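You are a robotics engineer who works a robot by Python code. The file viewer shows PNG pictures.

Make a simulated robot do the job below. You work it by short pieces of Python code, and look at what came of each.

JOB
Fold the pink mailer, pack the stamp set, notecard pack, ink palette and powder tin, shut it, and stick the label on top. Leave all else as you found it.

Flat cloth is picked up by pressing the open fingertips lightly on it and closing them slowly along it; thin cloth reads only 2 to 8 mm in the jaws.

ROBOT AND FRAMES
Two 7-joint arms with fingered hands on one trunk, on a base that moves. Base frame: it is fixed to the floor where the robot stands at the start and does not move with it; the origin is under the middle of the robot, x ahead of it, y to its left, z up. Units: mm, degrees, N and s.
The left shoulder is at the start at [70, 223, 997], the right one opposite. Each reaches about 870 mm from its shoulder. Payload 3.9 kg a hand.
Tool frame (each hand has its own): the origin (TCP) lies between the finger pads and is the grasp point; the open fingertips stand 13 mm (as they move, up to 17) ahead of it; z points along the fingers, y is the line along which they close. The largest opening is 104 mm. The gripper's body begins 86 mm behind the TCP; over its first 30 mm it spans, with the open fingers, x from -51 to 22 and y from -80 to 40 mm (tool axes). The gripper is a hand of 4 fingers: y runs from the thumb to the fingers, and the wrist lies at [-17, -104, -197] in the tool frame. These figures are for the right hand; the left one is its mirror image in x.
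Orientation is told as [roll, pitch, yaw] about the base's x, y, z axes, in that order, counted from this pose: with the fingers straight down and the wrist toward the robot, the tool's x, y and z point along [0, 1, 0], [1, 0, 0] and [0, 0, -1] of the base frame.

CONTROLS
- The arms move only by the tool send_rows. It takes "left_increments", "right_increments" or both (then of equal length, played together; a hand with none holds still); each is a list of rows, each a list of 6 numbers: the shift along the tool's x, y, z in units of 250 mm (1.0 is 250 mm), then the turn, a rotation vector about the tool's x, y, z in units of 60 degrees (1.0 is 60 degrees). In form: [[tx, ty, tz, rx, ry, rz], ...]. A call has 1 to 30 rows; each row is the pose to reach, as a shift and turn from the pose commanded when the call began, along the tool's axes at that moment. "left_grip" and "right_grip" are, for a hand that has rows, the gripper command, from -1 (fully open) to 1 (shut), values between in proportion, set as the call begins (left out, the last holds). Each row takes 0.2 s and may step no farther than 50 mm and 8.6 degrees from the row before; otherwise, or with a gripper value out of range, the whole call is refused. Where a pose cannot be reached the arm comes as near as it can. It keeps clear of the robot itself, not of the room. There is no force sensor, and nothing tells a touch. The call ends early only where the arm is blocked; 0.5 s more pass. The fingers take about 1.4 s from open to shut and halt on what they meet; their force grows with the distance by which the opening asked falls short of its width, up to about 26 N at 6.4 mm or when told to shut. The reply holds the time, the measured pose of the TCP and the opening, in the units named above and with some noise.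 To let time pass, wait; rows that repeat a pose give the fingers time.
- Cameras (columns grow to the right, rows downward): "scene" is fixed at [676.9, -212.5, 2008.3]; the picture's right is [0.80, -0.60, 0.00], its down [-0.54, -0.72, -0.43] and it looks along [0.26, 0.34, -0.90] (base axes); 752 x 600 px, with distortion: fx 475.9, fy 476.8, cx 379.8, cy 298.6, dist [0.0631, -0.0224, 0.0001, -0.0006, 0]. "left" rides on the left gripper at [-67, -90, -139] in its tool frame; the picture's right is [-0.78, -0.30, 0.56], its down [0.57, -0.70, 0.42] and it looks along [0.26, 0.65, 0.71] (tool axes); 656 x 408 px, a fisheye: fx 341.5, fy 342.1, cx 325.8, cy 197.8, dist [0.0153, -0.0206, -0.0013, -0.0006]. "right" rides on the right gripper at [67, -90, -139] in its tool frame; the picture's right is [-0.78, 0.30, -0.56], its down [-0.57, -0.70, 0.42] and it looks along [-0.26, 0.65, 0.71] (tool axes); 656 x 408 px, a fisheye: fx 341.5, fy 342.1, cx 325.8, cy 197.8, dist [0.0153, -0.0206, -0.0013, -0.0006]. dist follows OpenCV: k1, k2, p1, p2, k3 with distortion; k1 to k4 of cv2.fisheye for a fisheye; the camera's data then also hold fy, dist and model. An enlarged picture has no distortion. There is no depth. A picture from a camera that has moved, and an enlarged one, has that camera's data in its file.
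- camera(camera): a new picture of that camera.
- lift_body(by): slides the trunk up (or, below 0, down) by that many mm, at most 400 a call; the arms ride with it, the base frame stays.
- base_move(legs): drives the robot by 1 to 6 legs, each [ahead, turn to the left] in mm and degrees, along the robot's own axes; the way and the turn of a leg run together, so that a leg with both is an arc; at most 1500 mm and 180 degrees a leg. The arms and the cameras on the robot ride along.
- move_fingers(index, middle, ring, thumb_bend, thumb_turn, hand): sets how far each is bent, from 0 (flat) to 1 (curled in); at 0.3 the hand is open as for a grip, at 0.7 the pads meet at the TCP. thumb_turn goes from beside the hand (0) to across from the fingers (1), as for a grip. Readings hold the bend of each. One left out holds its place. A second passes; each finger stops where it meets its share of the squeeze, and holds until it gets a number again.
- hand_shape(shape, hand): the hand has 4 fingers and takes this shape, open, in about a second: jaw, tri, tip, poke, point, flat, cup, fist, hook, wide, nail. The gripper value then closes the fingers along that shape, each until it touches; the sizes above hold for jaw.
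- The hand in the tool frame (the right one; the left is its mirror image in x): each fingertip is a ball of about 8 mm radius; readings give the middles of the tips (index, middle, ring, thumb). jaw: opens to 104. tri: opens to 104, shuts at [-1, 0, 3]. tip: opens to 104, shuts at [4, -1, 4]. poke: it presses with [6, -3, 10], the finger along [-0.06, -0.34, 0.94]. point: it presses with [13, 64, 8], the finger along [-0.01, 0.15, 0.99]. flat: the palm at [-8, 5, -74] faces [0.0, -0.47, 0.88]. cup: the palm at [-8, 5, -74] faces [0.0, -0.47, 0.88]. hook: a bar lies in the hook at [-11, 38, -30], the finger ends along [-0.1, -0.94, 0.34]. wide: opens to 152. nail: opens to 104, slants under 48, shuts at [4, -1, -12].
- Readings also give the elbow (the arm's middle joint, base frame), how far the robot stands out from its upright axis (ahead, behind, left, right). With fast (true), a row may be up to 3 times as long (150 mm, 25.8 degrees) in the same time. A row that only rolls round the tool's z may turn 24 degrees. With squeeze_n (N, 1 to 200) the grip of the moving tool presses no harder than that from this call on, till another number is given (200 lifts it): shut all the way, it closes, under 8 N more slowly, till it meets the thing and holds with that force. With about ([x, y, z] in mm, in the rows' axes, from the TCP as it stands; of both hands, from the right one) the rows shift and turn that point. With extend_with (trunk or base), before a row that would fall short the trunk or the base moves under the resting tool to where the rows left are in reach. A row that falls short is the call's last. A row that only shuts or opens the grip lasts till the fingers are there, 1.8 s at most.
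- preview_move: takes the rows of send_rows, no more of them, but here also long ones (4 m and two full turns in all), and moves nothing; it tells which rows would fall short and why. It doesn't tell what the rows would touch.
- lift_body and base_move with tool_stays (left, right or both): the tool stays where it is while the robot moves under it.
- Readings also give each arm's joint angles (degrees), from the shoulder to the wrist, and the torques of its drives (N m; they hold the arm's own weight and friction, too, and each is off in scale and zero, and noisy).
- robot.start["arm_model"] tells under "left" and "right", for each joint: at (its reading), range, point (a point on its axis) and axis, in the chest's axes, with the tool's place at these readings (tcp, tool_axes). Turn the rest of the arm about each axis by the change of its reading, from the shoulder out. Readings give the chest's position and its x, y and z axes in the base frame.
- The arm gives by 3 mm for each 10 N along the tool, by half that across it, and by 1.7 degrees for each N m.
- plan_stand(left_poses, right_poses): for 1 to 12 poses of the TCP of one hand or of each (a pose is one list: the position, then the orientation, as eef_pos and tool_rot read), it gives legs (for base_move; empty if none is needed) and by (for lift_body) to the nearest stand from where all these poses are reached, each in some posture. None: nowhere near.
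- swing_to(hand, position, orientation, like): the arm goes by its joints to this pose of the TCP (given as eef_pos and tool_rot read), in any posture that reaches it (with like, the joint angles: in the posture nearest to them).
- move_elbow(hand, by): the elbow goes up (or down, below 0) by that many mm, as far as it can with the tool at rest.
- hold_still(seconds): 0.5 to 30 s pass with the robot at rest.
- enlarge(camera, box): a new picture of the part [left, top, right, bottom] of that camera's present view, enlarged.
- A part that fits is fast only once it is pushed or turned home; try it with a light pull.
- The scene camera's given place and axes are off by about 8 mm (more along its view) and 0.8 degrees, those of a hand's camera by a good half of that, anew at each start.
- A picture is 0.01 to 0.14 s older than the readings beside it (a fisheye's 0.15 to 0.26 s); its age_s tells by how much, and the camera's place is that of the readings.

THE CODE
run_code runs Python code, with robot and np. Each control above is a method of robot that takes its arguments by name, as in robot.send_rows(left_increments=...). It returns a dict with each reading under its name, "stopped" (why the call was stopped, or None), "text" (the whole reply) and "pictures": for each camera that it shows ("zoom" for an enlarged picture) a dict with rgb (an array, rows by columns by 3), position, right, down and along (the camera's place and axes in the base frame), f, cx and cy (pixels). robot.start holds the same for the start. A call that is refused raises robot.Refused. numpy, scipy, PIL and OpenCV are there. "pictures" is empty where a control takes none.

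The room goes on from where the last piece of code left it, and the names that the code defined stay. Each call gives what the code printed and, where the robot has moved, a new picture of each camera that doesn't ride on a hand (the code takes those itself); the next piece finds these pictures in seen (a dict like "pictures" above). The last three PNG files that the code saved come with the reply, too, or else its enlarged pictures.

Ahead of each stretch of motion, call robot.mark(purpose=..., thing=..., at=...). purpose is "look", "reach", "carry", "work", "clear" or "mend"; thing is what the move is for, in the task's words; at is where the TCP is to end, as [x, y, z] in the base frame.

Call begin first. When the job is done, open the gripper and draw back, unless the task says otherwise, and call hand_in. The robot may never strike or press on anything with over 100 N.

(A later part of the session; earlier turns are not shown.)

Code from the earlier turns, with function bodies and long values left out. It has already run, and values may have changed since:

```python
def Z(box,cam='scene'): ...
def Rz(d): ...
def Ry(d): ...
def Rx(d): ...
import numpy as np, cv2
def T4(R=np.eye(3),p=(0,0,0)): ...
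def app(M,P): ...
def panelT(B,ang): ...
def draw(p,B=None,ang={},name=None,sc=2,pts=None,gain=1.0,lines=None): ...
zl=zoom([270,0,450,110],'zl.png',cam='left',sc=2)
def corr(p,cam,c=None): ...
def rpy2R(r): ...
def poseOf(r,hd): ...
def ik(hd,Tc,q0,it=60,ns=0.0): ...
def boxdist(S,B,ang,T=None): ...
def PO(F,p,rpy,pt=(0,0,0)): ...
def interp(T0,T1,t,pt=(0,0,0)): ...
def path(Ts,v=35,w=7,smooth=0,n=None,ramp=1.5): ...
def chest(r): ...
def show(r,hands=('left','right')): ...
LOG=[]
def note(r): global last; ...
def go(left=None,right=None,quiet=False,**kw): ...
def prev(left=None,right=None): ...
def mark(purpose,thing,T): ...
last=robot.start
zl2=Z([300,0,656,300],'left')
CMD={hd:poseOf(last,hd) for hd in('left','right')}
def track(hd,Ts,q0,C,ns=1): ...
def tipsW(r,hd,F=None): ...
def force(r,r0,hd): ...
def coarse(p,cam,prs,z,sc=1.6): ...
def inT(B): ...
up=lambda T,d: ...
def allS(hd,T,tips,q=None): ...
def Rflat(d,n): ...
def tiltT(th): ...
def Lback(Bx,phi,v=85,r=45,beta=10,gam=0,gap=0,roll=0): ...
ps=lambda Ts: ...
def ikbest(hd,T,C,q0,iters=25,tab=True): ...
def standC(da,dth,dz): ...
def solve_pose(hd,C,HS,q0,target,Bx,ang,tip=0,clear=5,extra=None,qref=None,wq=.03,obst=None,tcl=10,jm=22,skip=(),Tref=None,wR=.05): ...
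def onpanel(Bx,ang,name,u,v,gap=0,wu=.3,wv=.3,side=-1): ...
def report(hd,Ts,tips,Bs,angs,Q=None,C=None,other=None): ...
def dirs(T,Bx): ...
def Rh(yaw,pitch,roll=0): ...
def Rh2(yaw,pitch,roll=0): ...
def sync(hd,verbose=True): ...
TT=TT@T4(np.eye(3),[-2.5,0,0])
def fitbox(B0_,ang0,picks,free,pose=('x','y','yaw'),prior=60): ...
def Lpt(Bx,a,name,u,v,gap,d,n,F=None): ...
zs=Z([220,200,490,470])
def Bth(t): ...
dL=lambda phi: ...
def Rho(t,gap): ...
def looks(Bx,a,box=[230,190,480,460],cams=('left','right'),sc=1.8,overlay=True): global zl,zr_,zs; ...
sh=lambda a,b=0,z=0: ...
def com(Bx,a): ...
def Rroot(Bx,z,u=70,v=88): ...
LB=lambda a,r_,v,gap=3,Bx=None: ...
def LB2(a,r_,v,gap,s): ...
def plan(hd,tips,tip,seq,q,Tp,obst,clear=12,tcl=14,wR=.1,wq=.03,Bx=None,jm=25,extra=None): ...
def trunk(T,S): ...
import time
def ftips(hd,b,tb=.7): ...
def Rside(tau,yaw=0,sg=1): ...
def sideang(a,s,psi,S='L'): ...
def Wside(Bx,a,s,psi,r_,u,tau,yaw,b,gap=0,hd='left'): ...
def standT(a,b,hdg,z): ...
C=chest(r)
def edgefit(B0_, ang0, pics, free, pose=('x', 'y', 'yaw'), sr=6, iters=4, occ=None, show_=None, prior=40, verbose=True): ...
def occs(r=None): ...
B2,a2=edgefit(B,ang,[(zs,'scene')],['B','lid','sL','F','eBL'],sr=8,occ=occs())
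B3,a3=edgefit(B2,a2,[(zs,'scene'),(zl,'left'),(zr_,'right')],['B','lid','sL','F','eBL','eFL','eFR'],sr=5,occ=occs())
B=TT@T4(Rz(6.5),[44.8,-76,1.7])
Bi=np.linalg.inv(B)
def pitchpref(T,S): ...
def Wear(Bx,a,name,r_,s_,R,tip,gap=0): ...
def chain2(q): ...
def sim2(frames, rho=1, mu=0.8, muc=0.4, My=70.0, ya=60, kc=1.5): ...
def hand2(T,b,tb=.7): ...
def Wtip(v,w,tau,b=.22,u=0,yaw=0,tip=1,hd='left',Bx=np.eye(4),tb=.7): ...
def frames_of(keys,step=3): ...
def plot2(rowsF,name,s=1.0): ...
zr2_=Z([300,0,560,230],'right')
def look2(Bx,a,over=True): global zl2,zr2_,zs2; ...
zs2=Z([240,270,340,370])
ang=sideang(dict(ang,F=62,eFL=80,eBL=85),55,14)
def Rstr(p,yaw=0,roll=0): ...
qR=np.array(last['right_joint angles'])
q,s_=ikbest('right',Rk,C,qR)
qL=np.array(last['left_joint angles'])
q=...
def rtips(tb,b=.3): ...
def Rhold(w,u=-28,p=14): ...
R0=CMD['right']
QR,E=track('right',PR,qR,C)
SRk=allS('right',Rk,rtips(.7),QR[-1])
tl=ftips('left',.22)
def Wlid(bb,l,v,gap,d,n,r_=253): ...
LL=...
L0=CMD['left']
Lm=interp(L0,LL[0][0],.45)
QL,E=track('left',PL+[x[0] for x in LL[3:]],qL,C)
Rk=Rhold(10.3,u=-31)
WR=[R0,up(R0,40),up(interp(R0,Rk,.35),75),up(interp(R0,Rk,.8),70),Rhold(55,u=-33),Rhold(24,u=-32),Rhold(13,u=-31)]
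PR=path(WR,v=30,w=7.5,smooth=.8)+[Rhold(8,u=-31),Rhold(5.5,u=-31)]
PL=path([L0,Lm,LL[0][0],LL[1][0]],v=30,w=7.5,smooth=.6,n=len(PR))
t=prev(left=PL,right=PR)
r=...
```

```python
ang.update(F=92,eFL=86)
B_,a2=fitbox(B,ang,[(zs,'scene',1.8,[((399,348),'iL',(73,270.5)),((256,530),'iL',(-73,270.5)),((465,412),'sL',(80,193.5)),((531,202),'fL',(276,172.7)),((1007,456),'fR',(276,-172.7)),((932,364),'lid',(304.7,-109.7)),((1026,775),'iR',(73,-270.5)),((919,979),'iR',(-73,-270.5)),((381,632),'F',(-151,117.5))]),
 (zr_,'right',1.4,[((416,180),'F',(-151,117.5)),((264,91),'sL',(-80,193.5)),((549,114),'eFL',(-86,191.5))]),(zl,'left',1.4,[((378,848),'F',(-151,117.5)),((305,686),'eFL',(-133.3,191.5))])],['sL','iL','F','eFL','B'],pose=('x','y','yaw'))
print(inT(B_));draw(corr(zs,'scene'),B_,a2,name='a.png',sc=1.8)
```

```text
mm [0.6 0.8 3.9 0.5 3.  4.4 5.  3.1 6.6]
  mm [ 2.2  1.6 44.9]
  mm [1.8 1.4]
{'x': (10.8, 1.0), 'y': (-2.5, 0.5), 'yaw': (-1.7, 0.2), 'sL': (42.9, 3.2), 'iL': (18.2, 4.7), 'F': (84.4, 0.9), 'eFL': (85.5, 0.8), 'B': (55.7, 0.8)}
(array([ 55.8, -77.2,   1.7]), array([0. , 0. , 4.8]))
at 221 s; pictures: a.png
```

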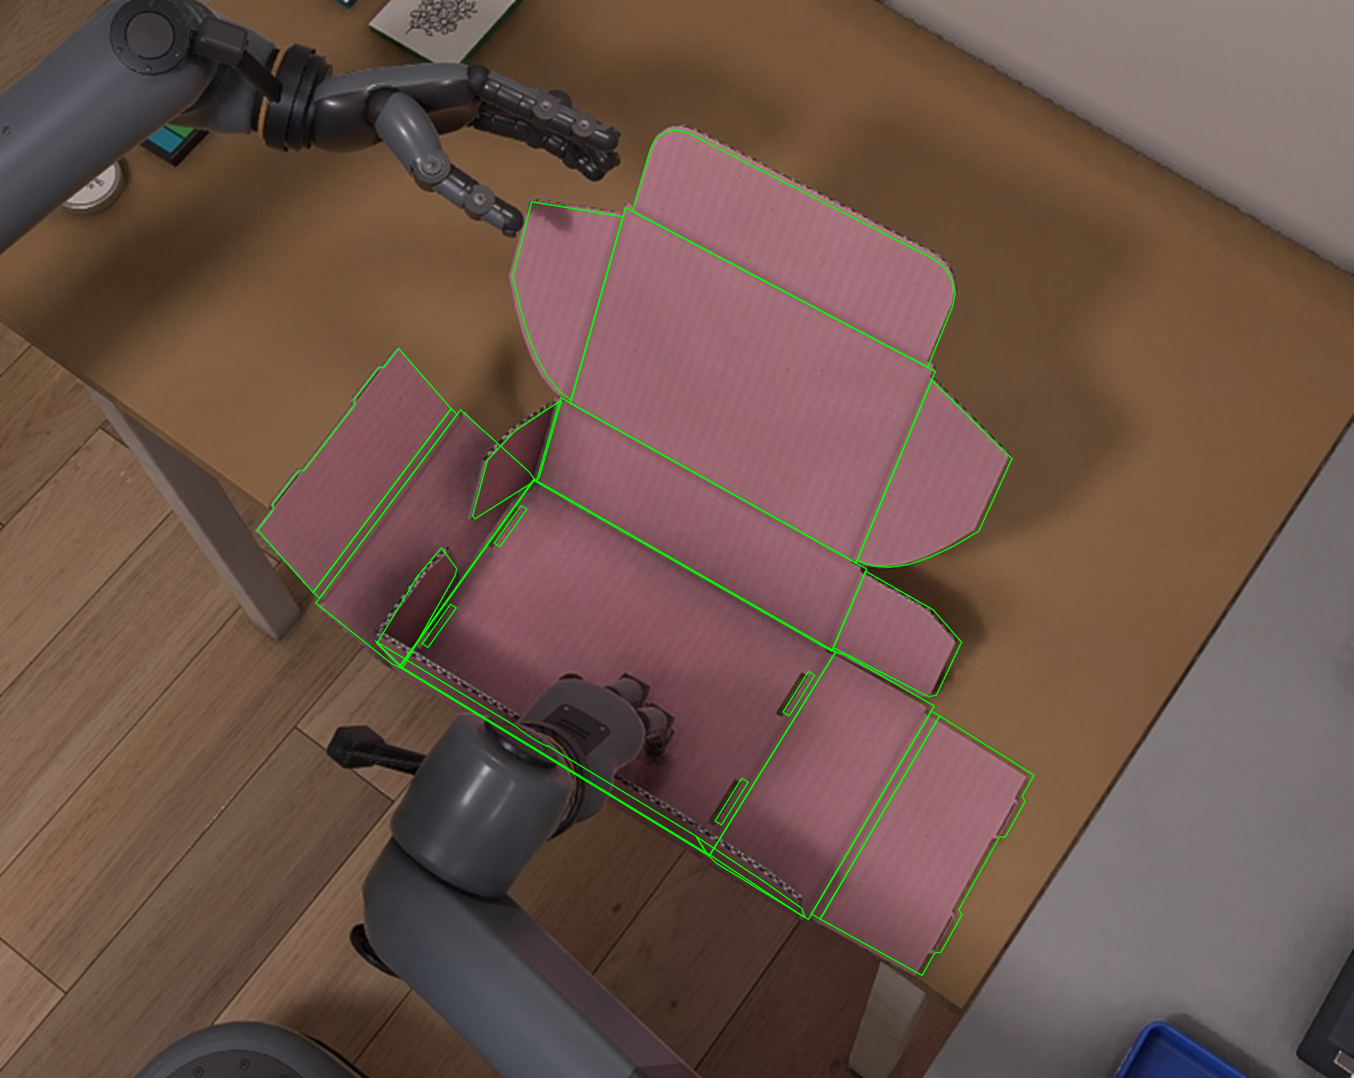

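```python
zs=Z([230,190,480,460]);zr_=Z([16,0,476,408],'right');r=note(robot.camera(camera='scene'));show(r,['right'])
B2=TT@T4(Rz(4.8),[51,-75,1.7])
B2,a2=edgefit(B2,dict(ang,F=88),[(zs,'scene')],['B','lid','sL','F'],sr=6,occ=occs())
print(inT(B2))
B3,a3=fitbox(B2,a2,[(zs,'scene',1.8,[((381,632),'F',(-151,117.5))]),(zr_,'right',1.4,[((416,180),'F',(-151,117.5)),((549,114),'eFL',(-133.3,191.5))]),(zl,'left',1.4,[((378,848),'F',(-151,117.5)),((305,686),'eFL',(-133.3,191.5))])],['F','eFL'],pose=())
draw(corr(zs,'scene'),B3,a3,name='a.png',sc=1.8);draw(corr(zr_,'right'),B3,a3,name='c.png',sc=1.4)
```

```text
Traceback (most recent call last):
  File "code108", line 1, in <module>
    zs=Z([230,190,480,460]);zr_=Z([16,0,476,408],'right');r=note(robot.camera(camera='scene'));show(r,['right'])
                                                                                               ~~~~^^^^^^^^^^^^^
KeyError: 't'
at 221 s; pictures: 287_zoom.png, 288_zoom.png
```

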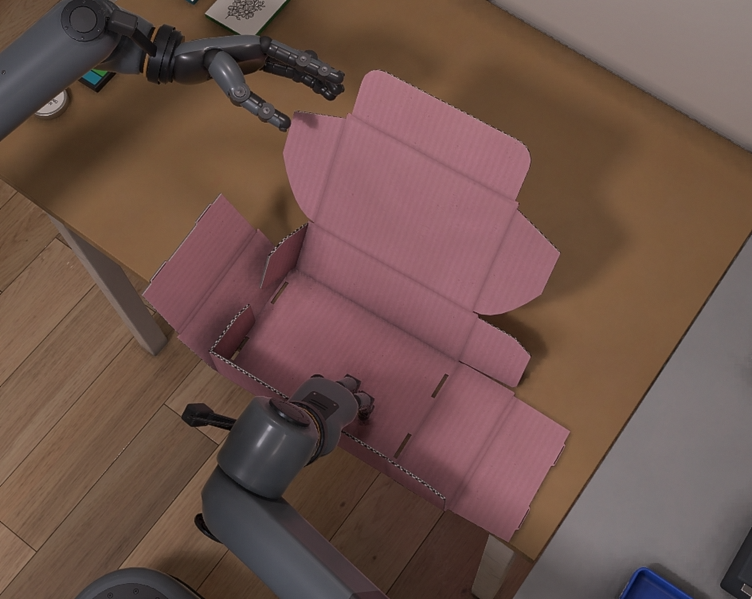

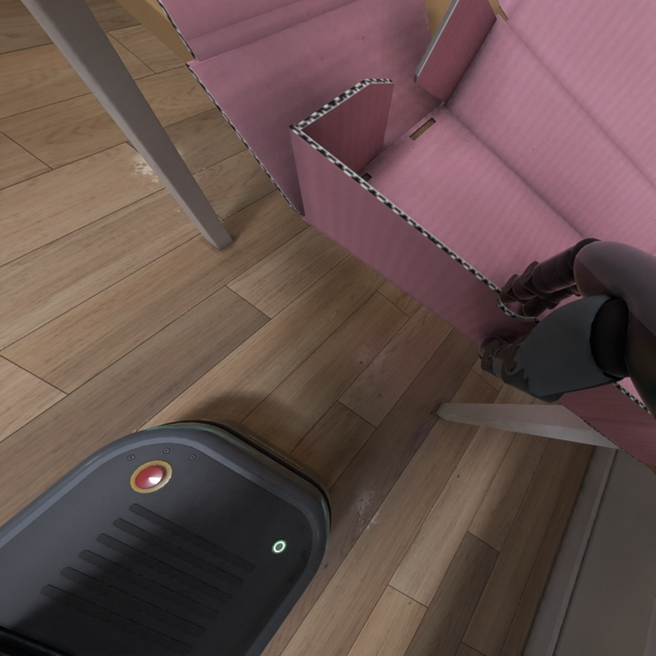

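```python
LOG.pop();last=LOG[-1]
B2=TT@T4(Rz(4.8),[51,-75,1.7])
B2,a2=edgefit(B2,dict(ang,F=88),[(zs,'scene')],['B','lid','sL','F'],sr=6,occ=occs())
print(inT(B2))
B3,a3=fitbox(B2,a2,[(zs,'scene',1.8,[((381,632),'F',(-151,117.5))]),(zr_,'right',1.4,[((416,180),'F',(-151,117.5)),((549,114),'eFL',(-133.3,191.5))]),(zl,'left',1.4,[((378,848),'F',(-151,117.5)),((305,686),'eFL',(-133.3,191.5))])],['F','eFL'],pose=())
draw(corr(zs,'scene'),B3,a3,name='a.png',sc=1.8);draw(corr(zr_,'right'),B3,a3,name='c.png',sc=1.4)
```

```text
[190] med 0.34 {'x': (1.4, 0.6), 'y': (2.3, 0.5), 'yaw': (-0.4, 0.1), 'B': (54.0, 1.3), 'lid': (0.9, 1.6), 'sL': (54.2, 0.6), 'F': (88.6, 10.9)}
(array([ 52.2, -72.6,   1.7]), array([0. , 0. , 4.4]))
  mm [6.]
  mm [8.6 4.1]
  mm [11.2 13.2]
{'F': (89.3, 0.8), 'eFL': (86.8, 1.1)}
at 221 s; pictures: a.png, c.png
```

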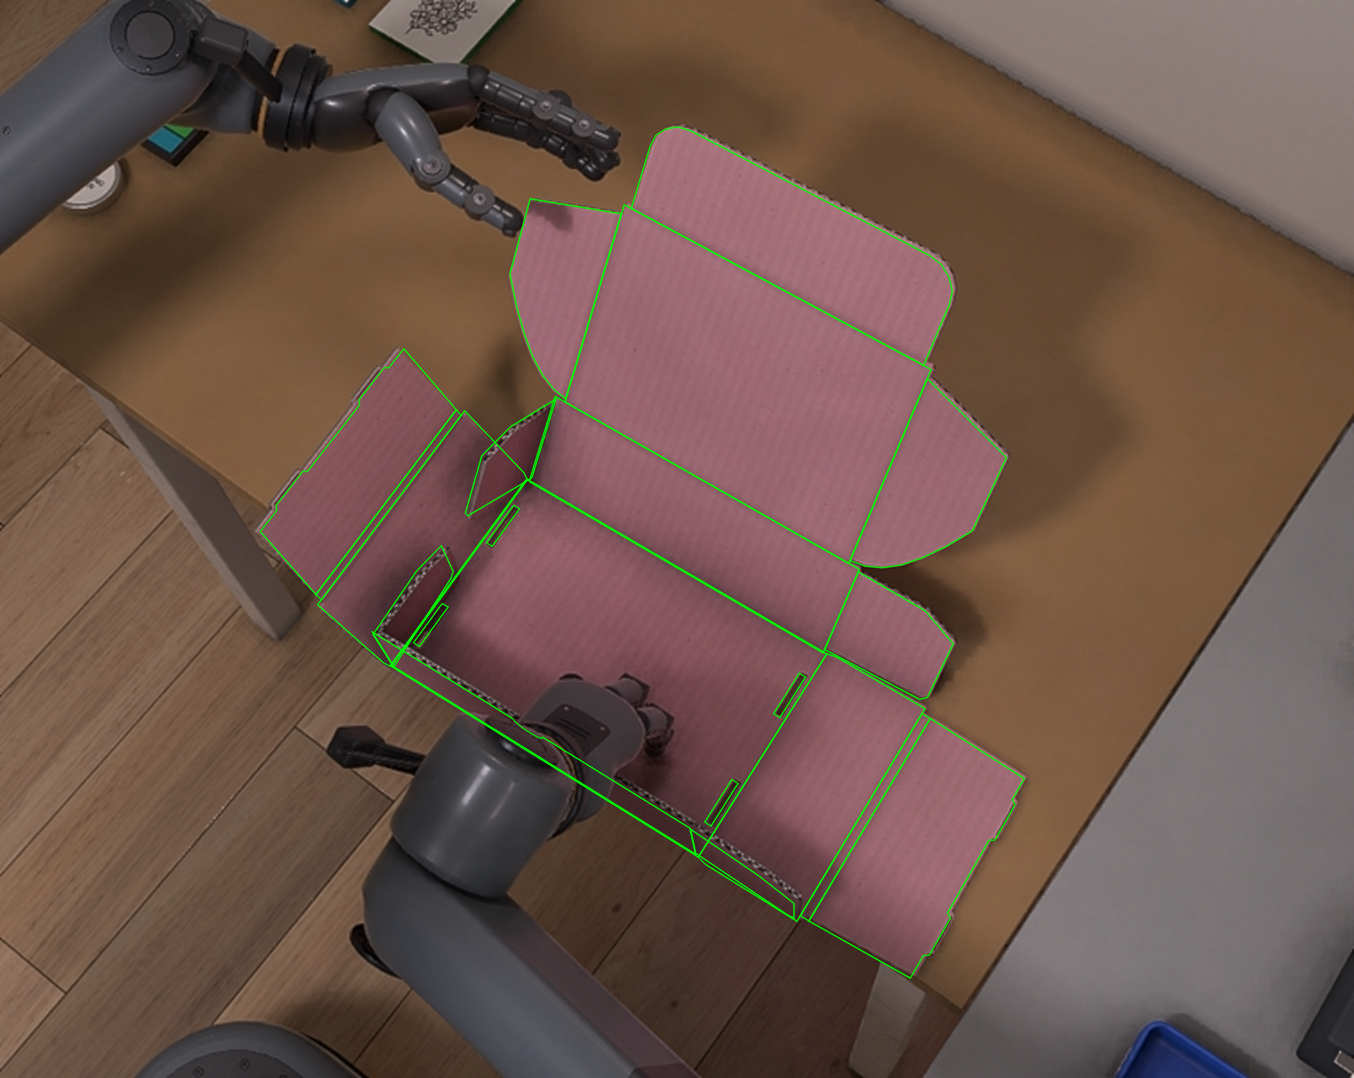

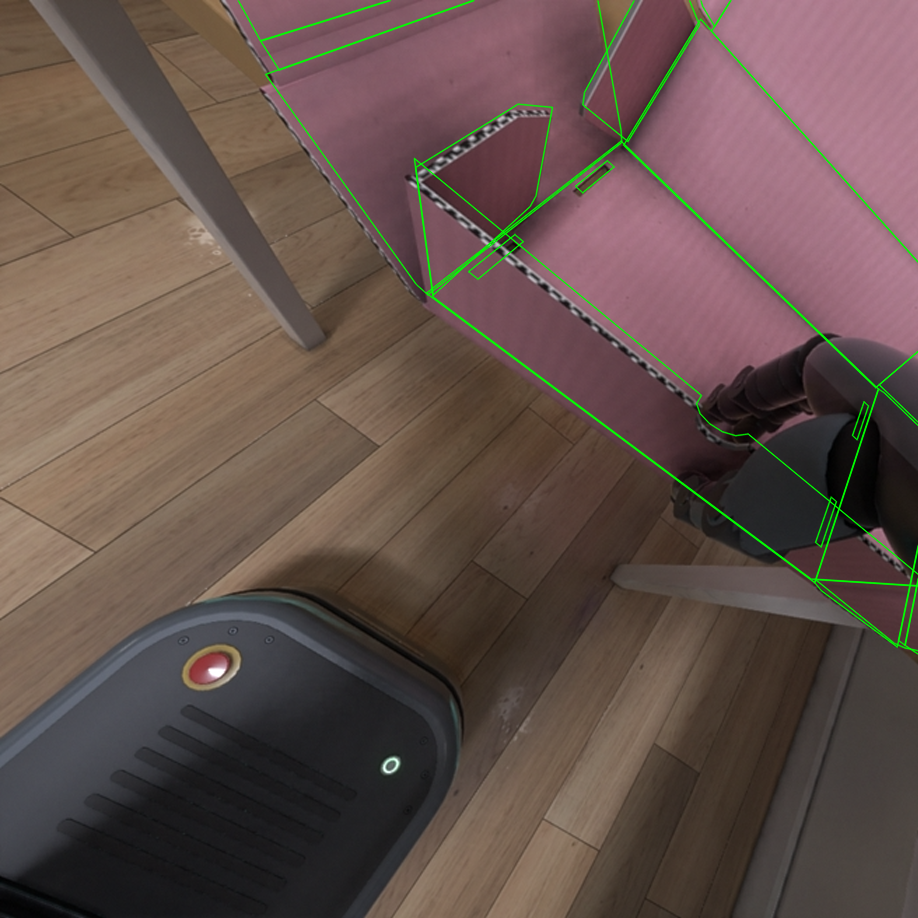

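```python
B=TT@T4(Rz(4.5),[52,-73.5,1.7]);Bi=np.linalg.inv(B);ang.update(F=90,eFL=87,sL=54)
C=chest(last)
SRk=allS('right',poseOf(last,'right'),np.array(last['right_fingertips']),np.array(last['right_joint angles']))
LL=[Wlid(54,1,120,17,(.52,-.82,-.24),(-.8,-.5,-.1)),Wlid(55,1,86,14,(.45,-.85,-.27),(-.87,-.45,0)),Wlid(72,4,85,5,(.42,-.86,-.28),(-.88,-.42,-.1)),Wlid(90,8,84,0,(.36,-.88,-.3),(-.88,-.3,-.25)),Wlid(92,24,84,0,(.28,-.9,-.33),(-.88,-.15,-.4)),Wlid(92,38,84,0,(.22,-.91,-.36),(-.83,-.05,-.5))]
P=path([CMD['left']]+[x[0] for x in LL],v=26,w=6,smooth=.7);print(len(P))
QL,E=track('left',[x[0] for x in LL],np.array(last['left_joint angles']),C)
report('left',[x[0] for x in LL],tl,B,[x[1] for x in LL],QL,C,SRk)
for lam in (30,36,42): D=boxdist(SRk,B,dict(ang,B=92,lid=lam,F=90));print(lam,[(n,D[n].min().round(),int(D[n].argmin())) for n in('lid','T','fR','fL')])
t=prev(left=P)
if 'every row is in reach' in t:
    mark('work','back wall and lid of the pink mailer',P[-1])
    r=go(left=P);print(tipsW(r,'left',B))
    looks(B,LL[-1][1])
```

```text
15
0 T:9#0 lid:30#1 fL:35#2 | table 161#2 jm 45 [ 53.  33. -20.  48. 114. -70.  12.] other 280
1 T:-2#9 lid:26#2 fL:29#24 | table 166#2 jm 39 [ 59.  30. -21.  41. 114. -74.  15.] other 266
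2 T:-3#9 lid:12#2 fL:17#2 | table 211#2 jm 49 [ 42.  44. -22.  82. 115. -66.  30.] other 229
3 T:-1#0 lid:3#2 fL:11#2 | table 225#2 jm 38 [ 31.  54. -19. 106. 115. -63.  31.] other 160
4 T:1#2 lid:3#2 fL:10#2 | table 213#2 jm 29 [ 26.  57. -17. 115. 114. -66.  23.] other 117
5 T:-0#2 lid:2#2 fL:10#2 | table 193#2 jm 24 [ 23.  59. -17. 120. 112. -67.  17.] other 93
30 [('lid', np.float64(78.0), 14), ('T', np.float64(53.0), 67), ('fR', np.float64(93.0), 46), ('fL', np.float64(145.0), 4)]
36 [('lid', np.float64(64.0), 47), ('T', np.float64(34.0), 67), ('fR', np.float64(84.0), 46), ('fL', np.float64(138.0), 50)]
42 [('lid', np.float64(50.0), 47), ('T', np.float64(16.0), 49), ('fR', np.float64(73.0), 47), ('fL', np.float64(128.0), 50)]
every row is in reach
t 224.2 stopped None chest [303.7, 46.8, 1204.9]
left table [-45.9  54.1 229. ] [-52.    0.7 -43.6] err(table) [-1.  -0.5  0.6] rot [-0.3  0.   0.2] w 65.3
   q [22.1, 59.3, -17.1, 120.5, 112.3, -66.4, 16.7] tau [11.09, 7.55, 7.63, 3.93, 0.2, 0.17, 0.02] 
   tips [[-14.0, 70.5, -3.4], [10.9, 70.8, 1.3], [35.6, 69.7, -4.1], [0.1, -8.0, 3.3]] [0.22, 0.23, 0.22, 0.72, 1.0]
[[-44.9  78.3 239.6]
 [-36.2  86.  217. ]
 [-22.6 100.  200.9]
 [-94.9 139.2 225.3]]
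at 224 s; pictures: scene, a.png, b.png, c.png
```

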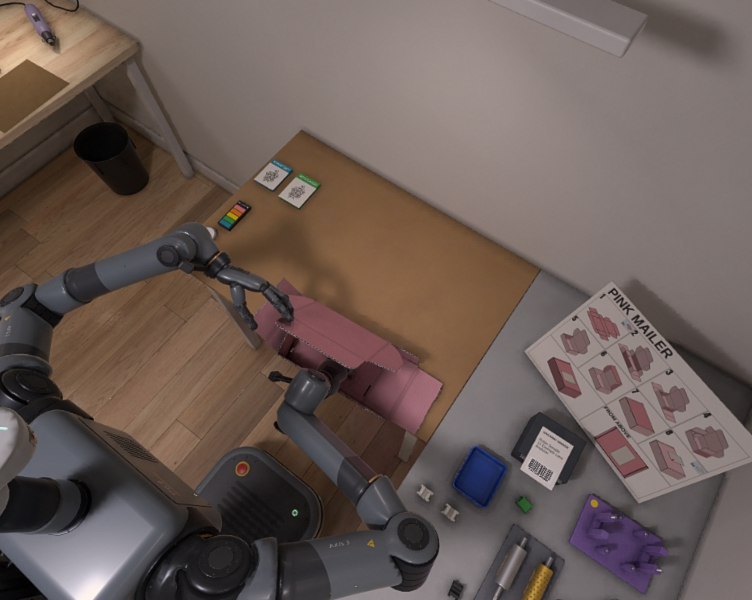

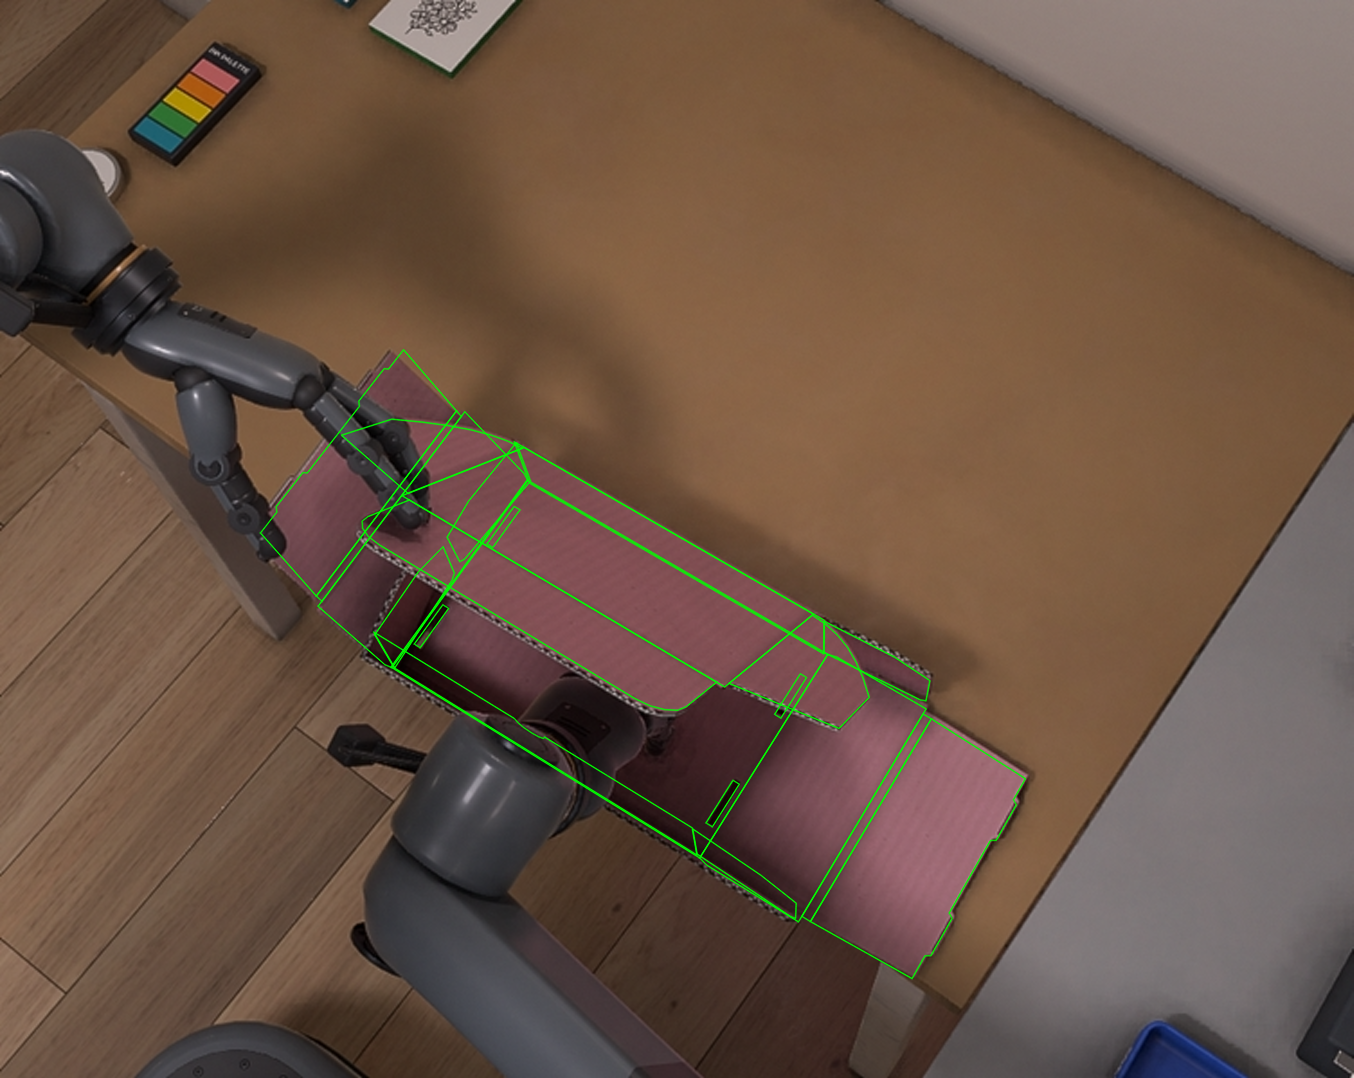

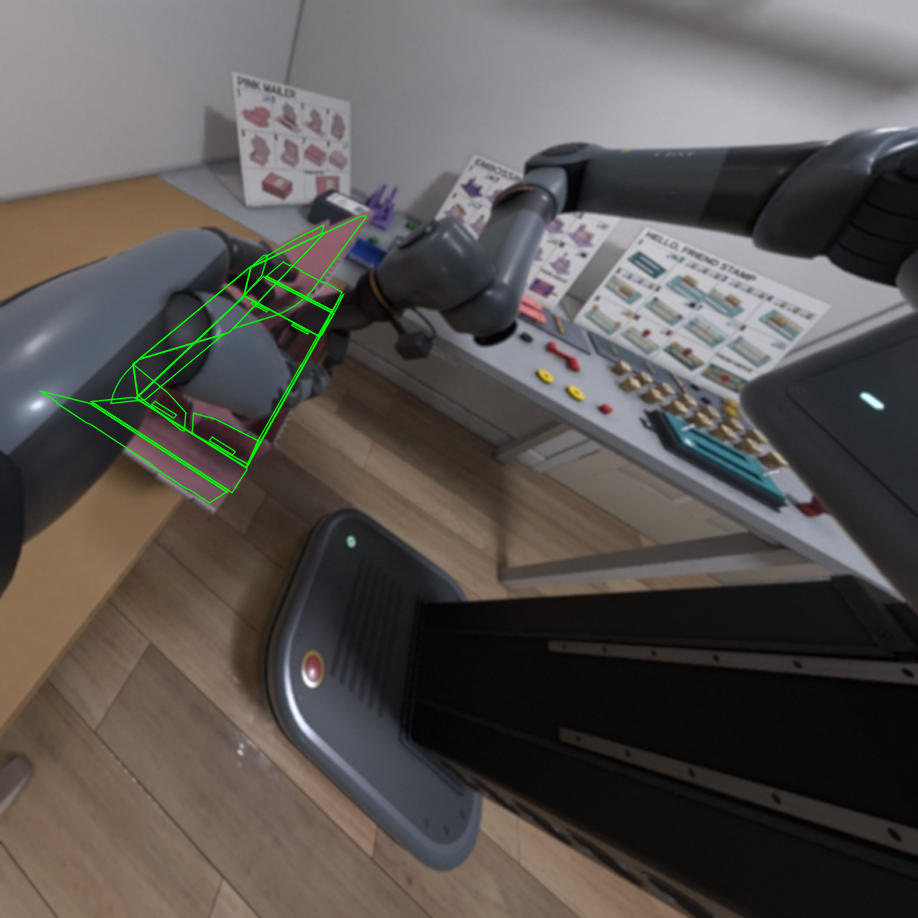

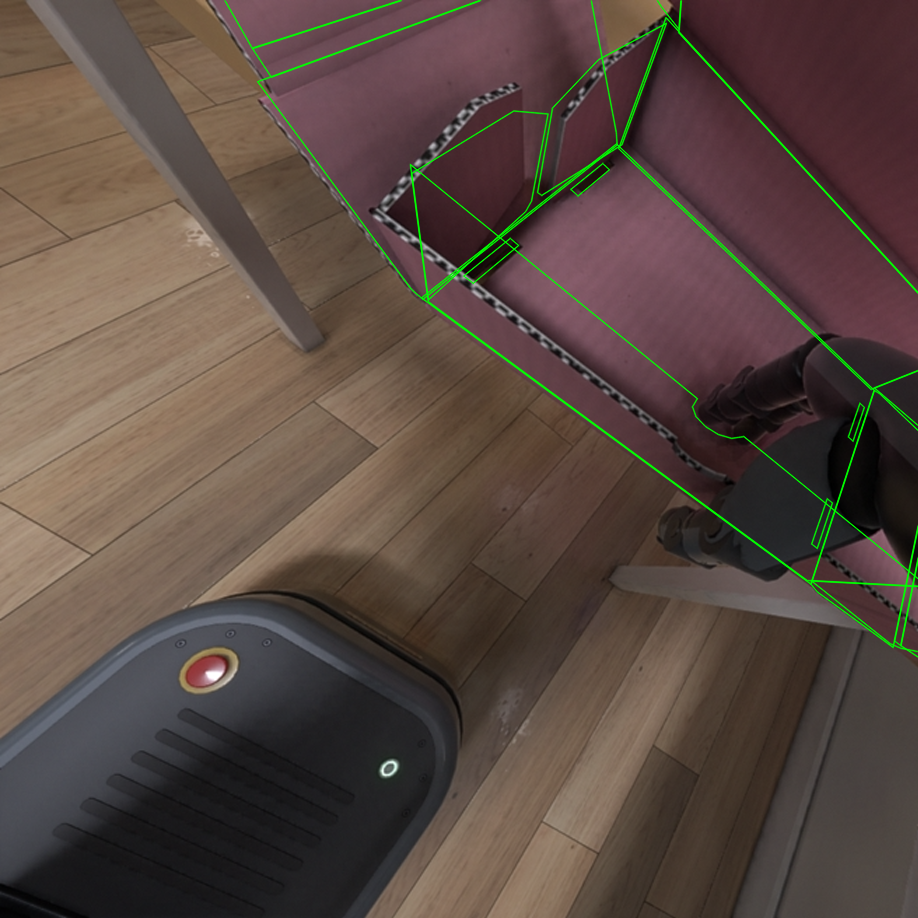

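```python
show(last,['right']);print(tipsW(last,'right',B))
B3,a3=fitbox(B,dict(LL[-1][1],F=76),[(zs,'scene',1.8,[((366,657),'F',(-151,117.5)),((838,729),'fR',(276,-172.7)),((724,683),'lid',(304.7,-109.7))]),(zr_,'right',1.4,[((379,212),'F',(-151,117.5)),((519,88),'eFL',(-133.3,191.5)),((564,120),'eBL',(133.3,191.5)),((676,12),'B',(151,117.5))])],['F','eFL','B','lid','eBL'],pose=())
print(LOG[-2]['text'][-1500:])
```

```text
t 224.2 stopped None chest [303.7, 46.8, 1204.9]
right table [ -37.9 -110.7   30.8] [-0.  13.   6.6] err(table) [2.1 0.1 5. ] rot [-1. -0. -0.] w 54.5
   q [50.7, 57.4, -82.2, 126.6, 32.6, -71.6, 84.0] tau [11.18, 5.65, 6.44, 2.12, 0.07, -0.13, 0.01] 
   tips [[11.3, 59.4, 3.0], [-11.1, 62.7, 3.3], [-35.4, 60.1, 0.5], [7.1, -9.4, 2.3]] [0.3, 0.28, 0.3, 0.72, 0.98]
[[ -35.8  -16.7   12.8]
 [ -31.9  -39.    11.8]
 [ -32.9  -63.3   15.1]
 [-102.5  -23.3   29. ]]
  mm [5.3 1.2 1.5]
  mm [8.3 3.1 1.1 7.3]
{'F': (77.6, 2.3), 'eFL': (84.3, 1.8), 'B': (91.7, 0.7), 'lid': (38.3, 1.3), 'eBL': (89.9, 0.9)}
t: 220.7
left_eef_pos: [926.5, 367.2, 1010.9]
left_tool_rot: [-75.5, 5.4, 4.9]
left_gripper_width: 63.9
left_shape: fingers
left_bend: [0.22, 0.24, 0.22, 0.72, 1.0]
left_fingertips: [[-13.1, 69.2, -2.1], [10.9, 70.8, 1.3], [35.9, 70.1, -4.8], [0.1, -8.0, 3.3]]
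left_joint angles: [40.7, 39.4, -19.8, 70.9, 111.6, -56.9, 20.0]
left_joint torques: [17.56, 7.63, 6.96, 6.47, 0.39, 0.55, -0.01]
left_elbow: [463.6, 484.9, 1061.2]
right_eef_pos: [755.5, 103.8, 829.1]
right_tool_rot: [0.0, 13.1, 23.5]
right_gripper_width: 36.3
right_shape: fingers
right_bend: [0.3, 0.28, 0.3, 0.83, 0.97]
right_fingertips: [[11.3, 59.4, 3.0], [-11.0, 64.0, 2.8], [-35.4, 60.1, 0.5], [9.8, 7.9, -3.5]]
right_joint angles: [50.7, 57.4, -82.3, 126.6, 32.7, -71.6, 84.0]
right_joint torques: [12.56, 5.76, 8.75, 1.4, -0.3, 0.0, 0.0]
right_elbow: [692.6, -274.1, 1118.2]
trunk travel left (down, up): [-660.0, 280.0]
robot x, y, heading: [302.8, 46.7, 17.0]
stands out: [777.0, 242.0, 449.0, 490.0]
chest position: [303.4, 46.8, 1204.5]
chest axes: [[0.9559, 0.2938, 0.0008], [-0.2938, 0.9559, -0.0001], [-0.0008, -0.0001, 1.0]]
at 224 s; pictures: none, as the robot has not moved
```

```python
ang.update(B=90,lid=17,eBL=88,F=78,eFL=84)
Lo=Wlid(90,14,150,10,(.36,-.88,-.3),(-.85,-.25,-.35))[0]
Ls=Wtip(207,104,44,u=-12,Bx=B)
Lm2=interp(Lo,Ls,.55);Lm2[:3,3]+=B[:3,:3]@[-12,52,12]
WB=[CMD['left'],LL[4][0],Wlid(90,15,90,3,(.34,-.88,-.3),(-.88,-.25,-.3))[0],Lo,Lm2,Wtip(222,118,40,u=-12,Bx=B),Ls]
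P=path(WB,v=30,w=7.5,smooth=.6);print(len(P))
QL,E=track('left',P,np.array(last['left_joint angles']),C);report('left',P[3:],tl,B,ang,QL[3:],C,SRk)
t=prev(left=P)
```

```text
17
0 T:14#0 fL:20#2 lid:20#2 | table 224#2 jm 36 [ 27.  57. -15. 108. 117. -66.  25.] other 163
1 fL:29#2 T:32#0 lid:40#1 | table 225#2 jm 38 [ 26.  58. -12. 106. 119. -69.  21.] other 183
2 fL:28#2 T:47#0 lid:51#1 | table 218#2 jm 39 [ 22.  58.  -9. 105. 120. -70.  12.] other 194
3 fL:24#2 T:58#0 lid:59#1 | table 209#2 jm 40 [ 19.  57.  -6. 104. 120. -71.   1.] other 201
4 fL:26#2 iL:65#2 lid:70#1 | table 200#2 jm 42 [ 16.  55.  -4. 102. 121. -73.  -9.] other 208
5 fL:28#1 iL:59#2 lid:83#1 | table 184#3 jm 40 [ 13.  53.  -2. 101. 122. -75. -19.] other 209
6 fL:38#1 iL:56#2 lid:98#1 | table 166#3 jm 38 [ 11.  52.   0.  99. 122. -77. -29.] other 211
7 fL:51#1 iL:54#2 lid:111#1 | table 147#3 jm 35 [ 10.  50.   2.  96. 122. -80. -39.] other 213
8 iL:46#2 fL:55#1 lid:113#1 | table 127#3 jm 33 [  9.  48.   2.  94. 121. -82. -48.] other 209
9 iL:36#1 fL:56#2 rL:105#1 | table 108#3 jm 32 [  9.  45.   2.  92. 120. -83. -57.] other 206
10 iL:26#1 fL:57#2 rL:91#1 | table 88#3 jm 30 [ 10.  43.   1.  90. 119. -85. -66.] other 204
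11 iL:21#1 fL:61#2 rL:77#1 | table 69#3 jm 29 [ 10.  42.   1.  88. 118. -86. -76.] other 205
12 iL:17#1 rL:56#1 fL:60#2 | table 45#3 jm 27 [ 10.  38.   0.  84. 117. -88. -84.] other 202
13 iL:14#1 rL:48#1 sL:54#1 | table 38#3 jm 27 [ 11.  37.  -0.  83. 117. -88. -85.] other 200
every row is in reach
at 224 s; pictures: scene
```

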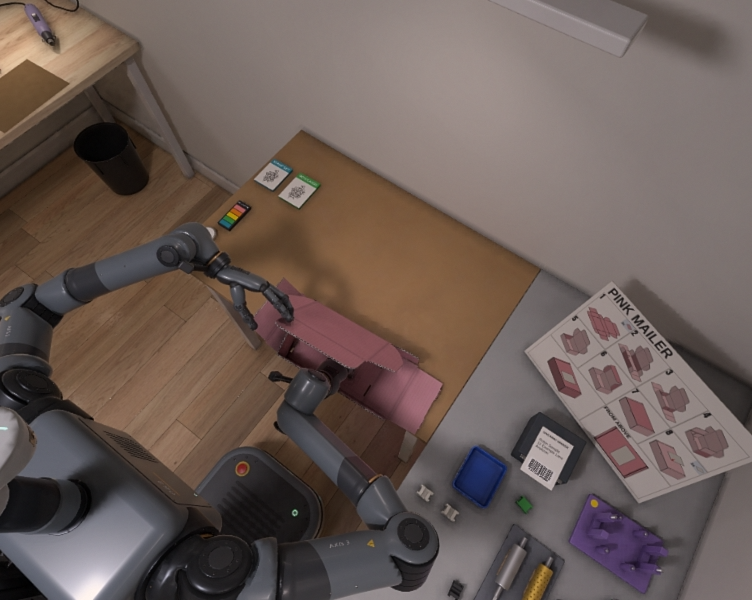

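```python
mark('reach','left side wall of the pink mailer',Ls)
r=go(left=P,right=[CMD['right']],squeeze_n=7)
r=note(robot.move_fingers(thumb_bend=.83,hand='right'));show(r,['right']);print(tipsW(r,'right',B))
time.sleep(1.5)
ang.update(F=89,eFL=87)
looks(B,ang)
```

```text
t 228.7 stopped None chest [305.0, 47.5, 1208.7]
left table [ 10.6 186.7  52.8] [  0.  -44.2 -85.4] err(table) [ 2.   1.6 -1.9] rot [-0.2  0.  -0. ] w 65.0
   q [11.0, 36.6, -0.1, 81.1, 117.2, -88.2, -86.4] tau [10.99, 7.68, 5.43, 7.14, 0.95, 0.1, 0.11] 
   tips [[-13.3, 69.6, -2.4], [10.9, 70.8, 1.3], [35.7, 69.9, -3.0], [0.1, -8.0, 3.3]] [0.21, 0.23, 0.22, 0.72, 1.0]
right table [ -38.2 -110.2   29.6] [-0.  13.2  6.6] err(table) [1.8 0.6 3.8] rot [-0.8 -0.  -0. ] w 54.5
   q [50.6, 57.3, -82.3, 126.3, 32.7, -71.4, 84.0] tau [11.89, 5.65, 7.34, 1.94, -0.04, -0.07, -0.01] 
   tips [[11.3, 59.4, 3.0], [-11.1, 62.7, 3.3], [-35.4, 60.1, 0.5], [7.1, -9.4, 2.3]] [0.3, 0.28, 0.3, 0.72, 0.98]
t 230.0 stopped None chest [304.6, 47.3, 1208.7]
right table [ -39.5 -110.8   28.6] [ 0.1 13.2  6.5] err(table) [0.5 0.1 2.8] rot [-0.8  0.1  0. ] w 36.6
   q [50.6, 57.3, -82.4, 126.4, 32.6, -71.4, 83.9] tau [12.29, 6.41, 8.65, 1.72, -0.38, 0.12, 0.02] 
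   tips [[11.3, 59.4, 3.0], [-10.9, 63.9, 3.2], [-35.4, 60.1, 0.5], [8.7, 8.1, -2.7]] [0.3, 0.27, 0.3, 0.85, 0.98]
[[-37.4 -16.7  10.4]
 [-32.4 -38.8   9.2]
 [-34.6 -63.4  12.6]
 [-86.  -21.   27.7]]
at 230 s; pictures: scene, a.png, b.png, c.png
```

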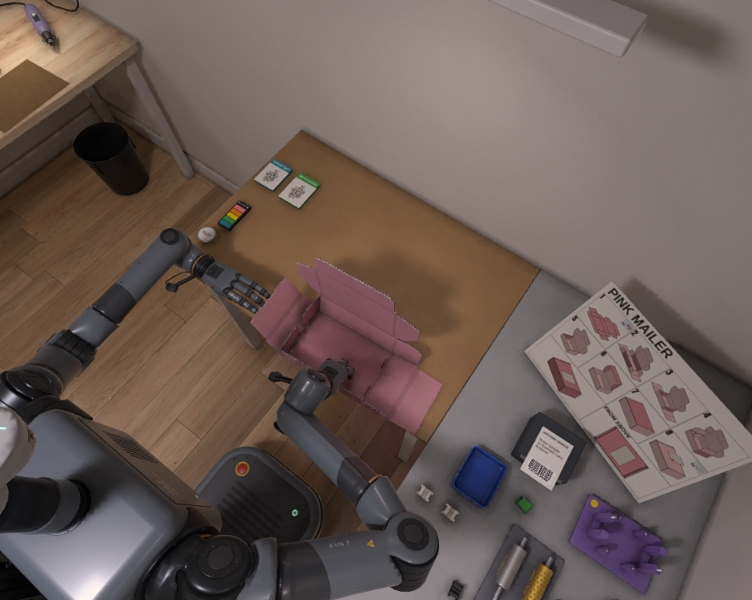

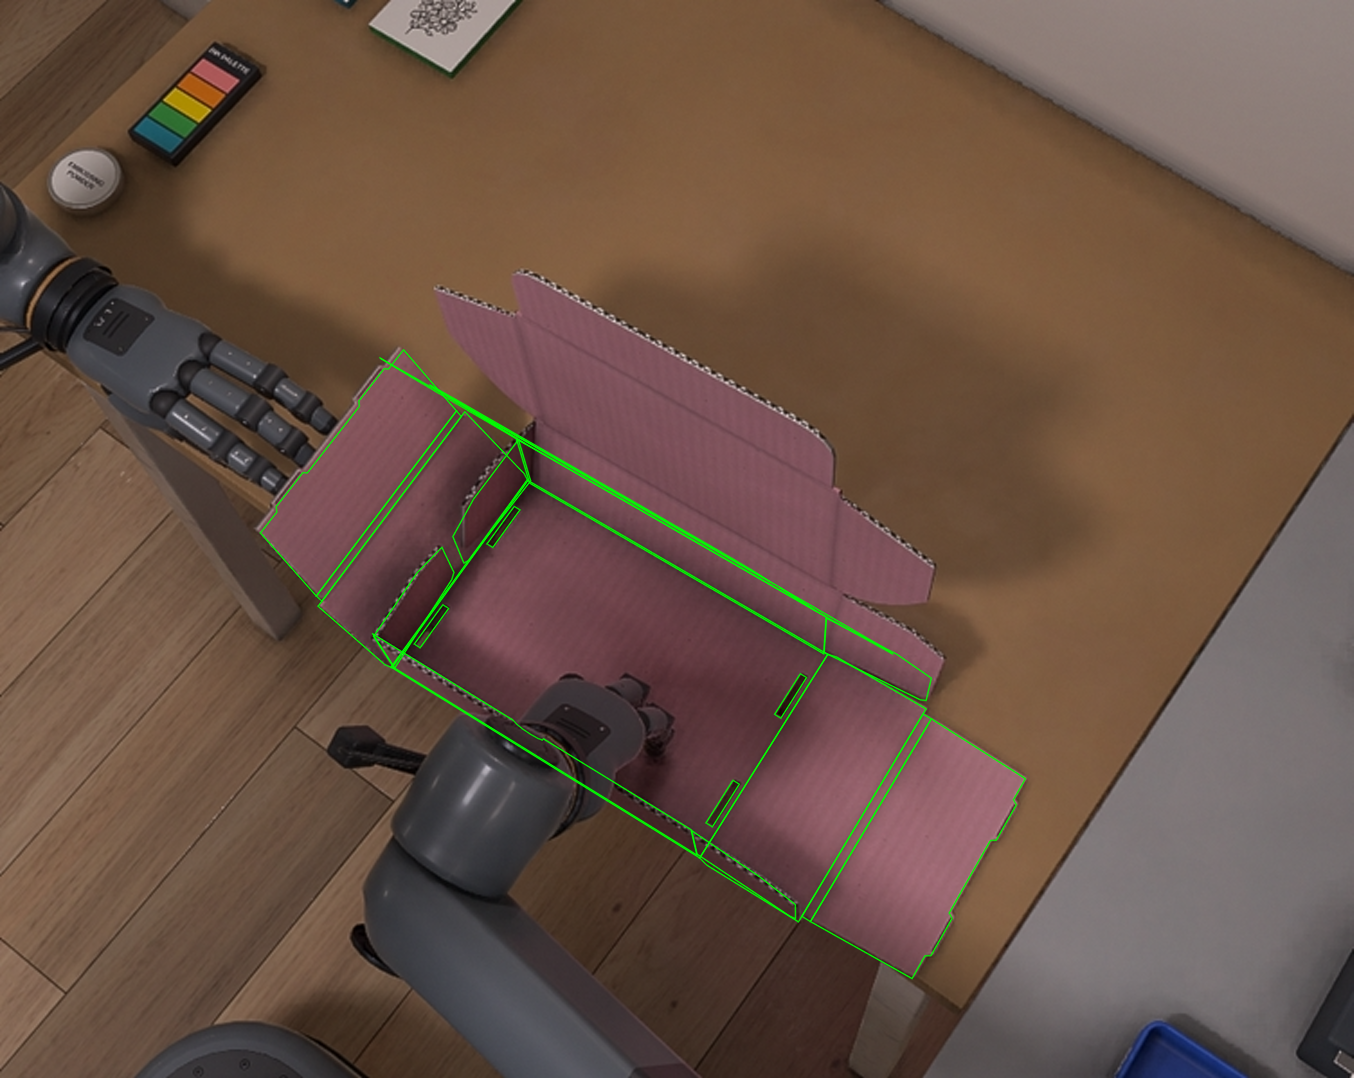

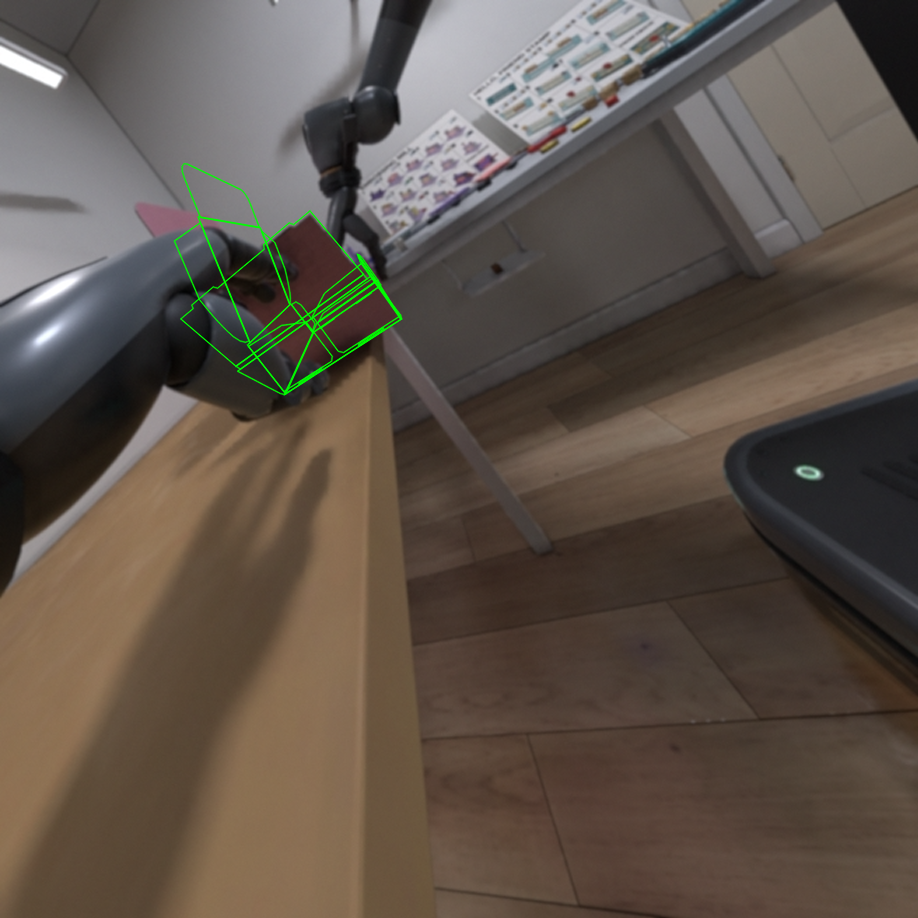

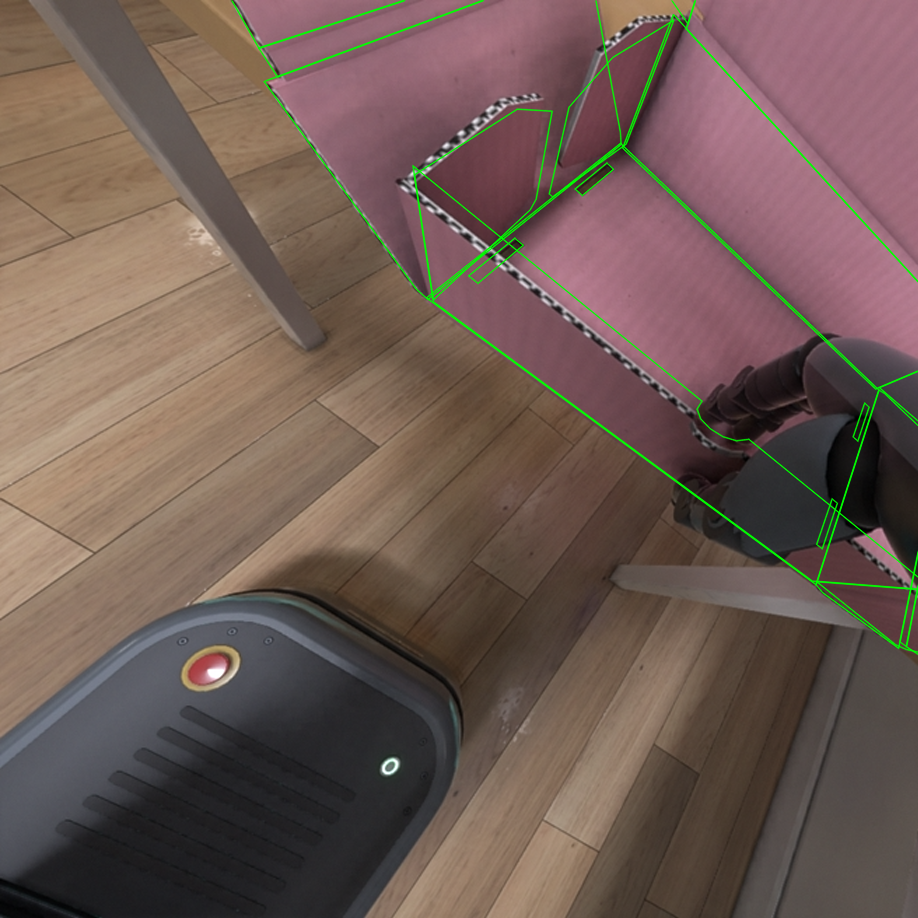

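```python
B3,a3=fitbox(B,dict(ang,B=75,lid=10),[(zs,'scene',1.8,[((436,288),'fL',(276,172.7)),((935,565),'fR',(276,-172.7)),((517,314),'lid',(304.7,109.7)),((839,490),'lid',(304.7,-109.7)),((842,595),'B',(151,-117.5)),((534,424),'B',(151,117.5)),((377,637),'F',(-151,117.5))]),(zr_,'right',1.4,[((408,182),'F',(-151,117.5)),((541,97),'eFL',(-133.3,191.5)),((601,50),'eBL',(133.3,191.5)),((565,165),'eBL',(86,191.5))])],['F','eFL','B','lid','eBL'],pose=())
a4=edgefit(B,a3,[(zs,'scene')],['B','lid','T'],pose=('x','y','yaw'),sr=5,occ=occs())
```

```text
mm [2.5 1.6 3.3 0.7 1.1 4.1 4.6]
  mm [4.9 0.9 2.2 2.6]
{'F': (87.1, 0.9), 'eFL': (83.7, 0.9), 'B': (75.5, 0.7), 'lid': (14.1, 1.0), 'eBL': (88.6, 0.8)}
[181] med 0.51 {'x': (1.2, 0.7), 'y': (0.3, 0.5), 'yaw': (-0.3, 0.1), 'B': (75.8, 1.0), 'lid': (14.9, 1.5), 'T': (1.7, 1.7)}
at 230 s; pictures: none, as the robot has not moved
```

```python
ang.update(B=75.6,lid=14.5,F=87,eFL=84,eBL=88)
B=B@T4(Rz(-.2),[.8,0,0]);Bi=np.linalg.inv(B)
W1=[Wtip(v,w,t,u=-8,Bx=B) for v,w,t in [(188,110,45),(150,123,46),(106,126,46),(84,116,44)]]
P=path([CMD['left']]+W1,v=18,w=5,smooth=.6)
mark('work','left side wall of the pink mailer',W1[-1])
r=go(left=P,squeeze_n=200);print(tipsW(r,'left',B))
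def look2(Bx,a,over=True):
    global zs2,zr2_,zl2
    zs2=Z([265,285,365,385]);draw(corr(zs2,'scene'),Bx if over else None,a,name='a.png',sc=1.4,gain=1.3)
    zr2_=Z([160,0,420,200],'right');draw(corr(zr2_,'right'),None,a,name='b.png',sc=1.4,gain=1.3)
    zl2=Z([250,60,450,240],'left');draw(corr(zl2,'left'),Bx if over else None,a,name='c.png',sc=1.4,gain=1.5)
look2(B,sideang(dict(ang,eFL=92,eBL=95),91,48))
```

```text
t 232.3 stopped None chest [304.8, 47.9, 1208.7]
left table [23.8 64.6 67.4] [ -0.1 -44.7 -85.3] err(table) [0.3 1.7 0.7] rot [-0.7  0.1 -0.2] w 65.0
   q [12.4, 28.8, -8.2, 91.6, 109.4, -75.7, -78.1] tau [11.5, 3.43, 3.99, 7.96, 0.84, 0.16, 0.11] 
   tips [[-13.3, 69.6, -2.4], [11.0, 69.9, 0.5], [35.7, 69.9, -3.0], [0.1, -8.0, 3.3]] [0.21, 0.24, 0.22, 0.73, 1.0]
[[-31.6  92.  116.4]
 [ -7.3  89.9 114.5]
 [ 17.4  92.4 117. ]
 [-18.5 143.2  57.7]]
at 232 s; pictures: scene, a.png, b.png, c.png
```

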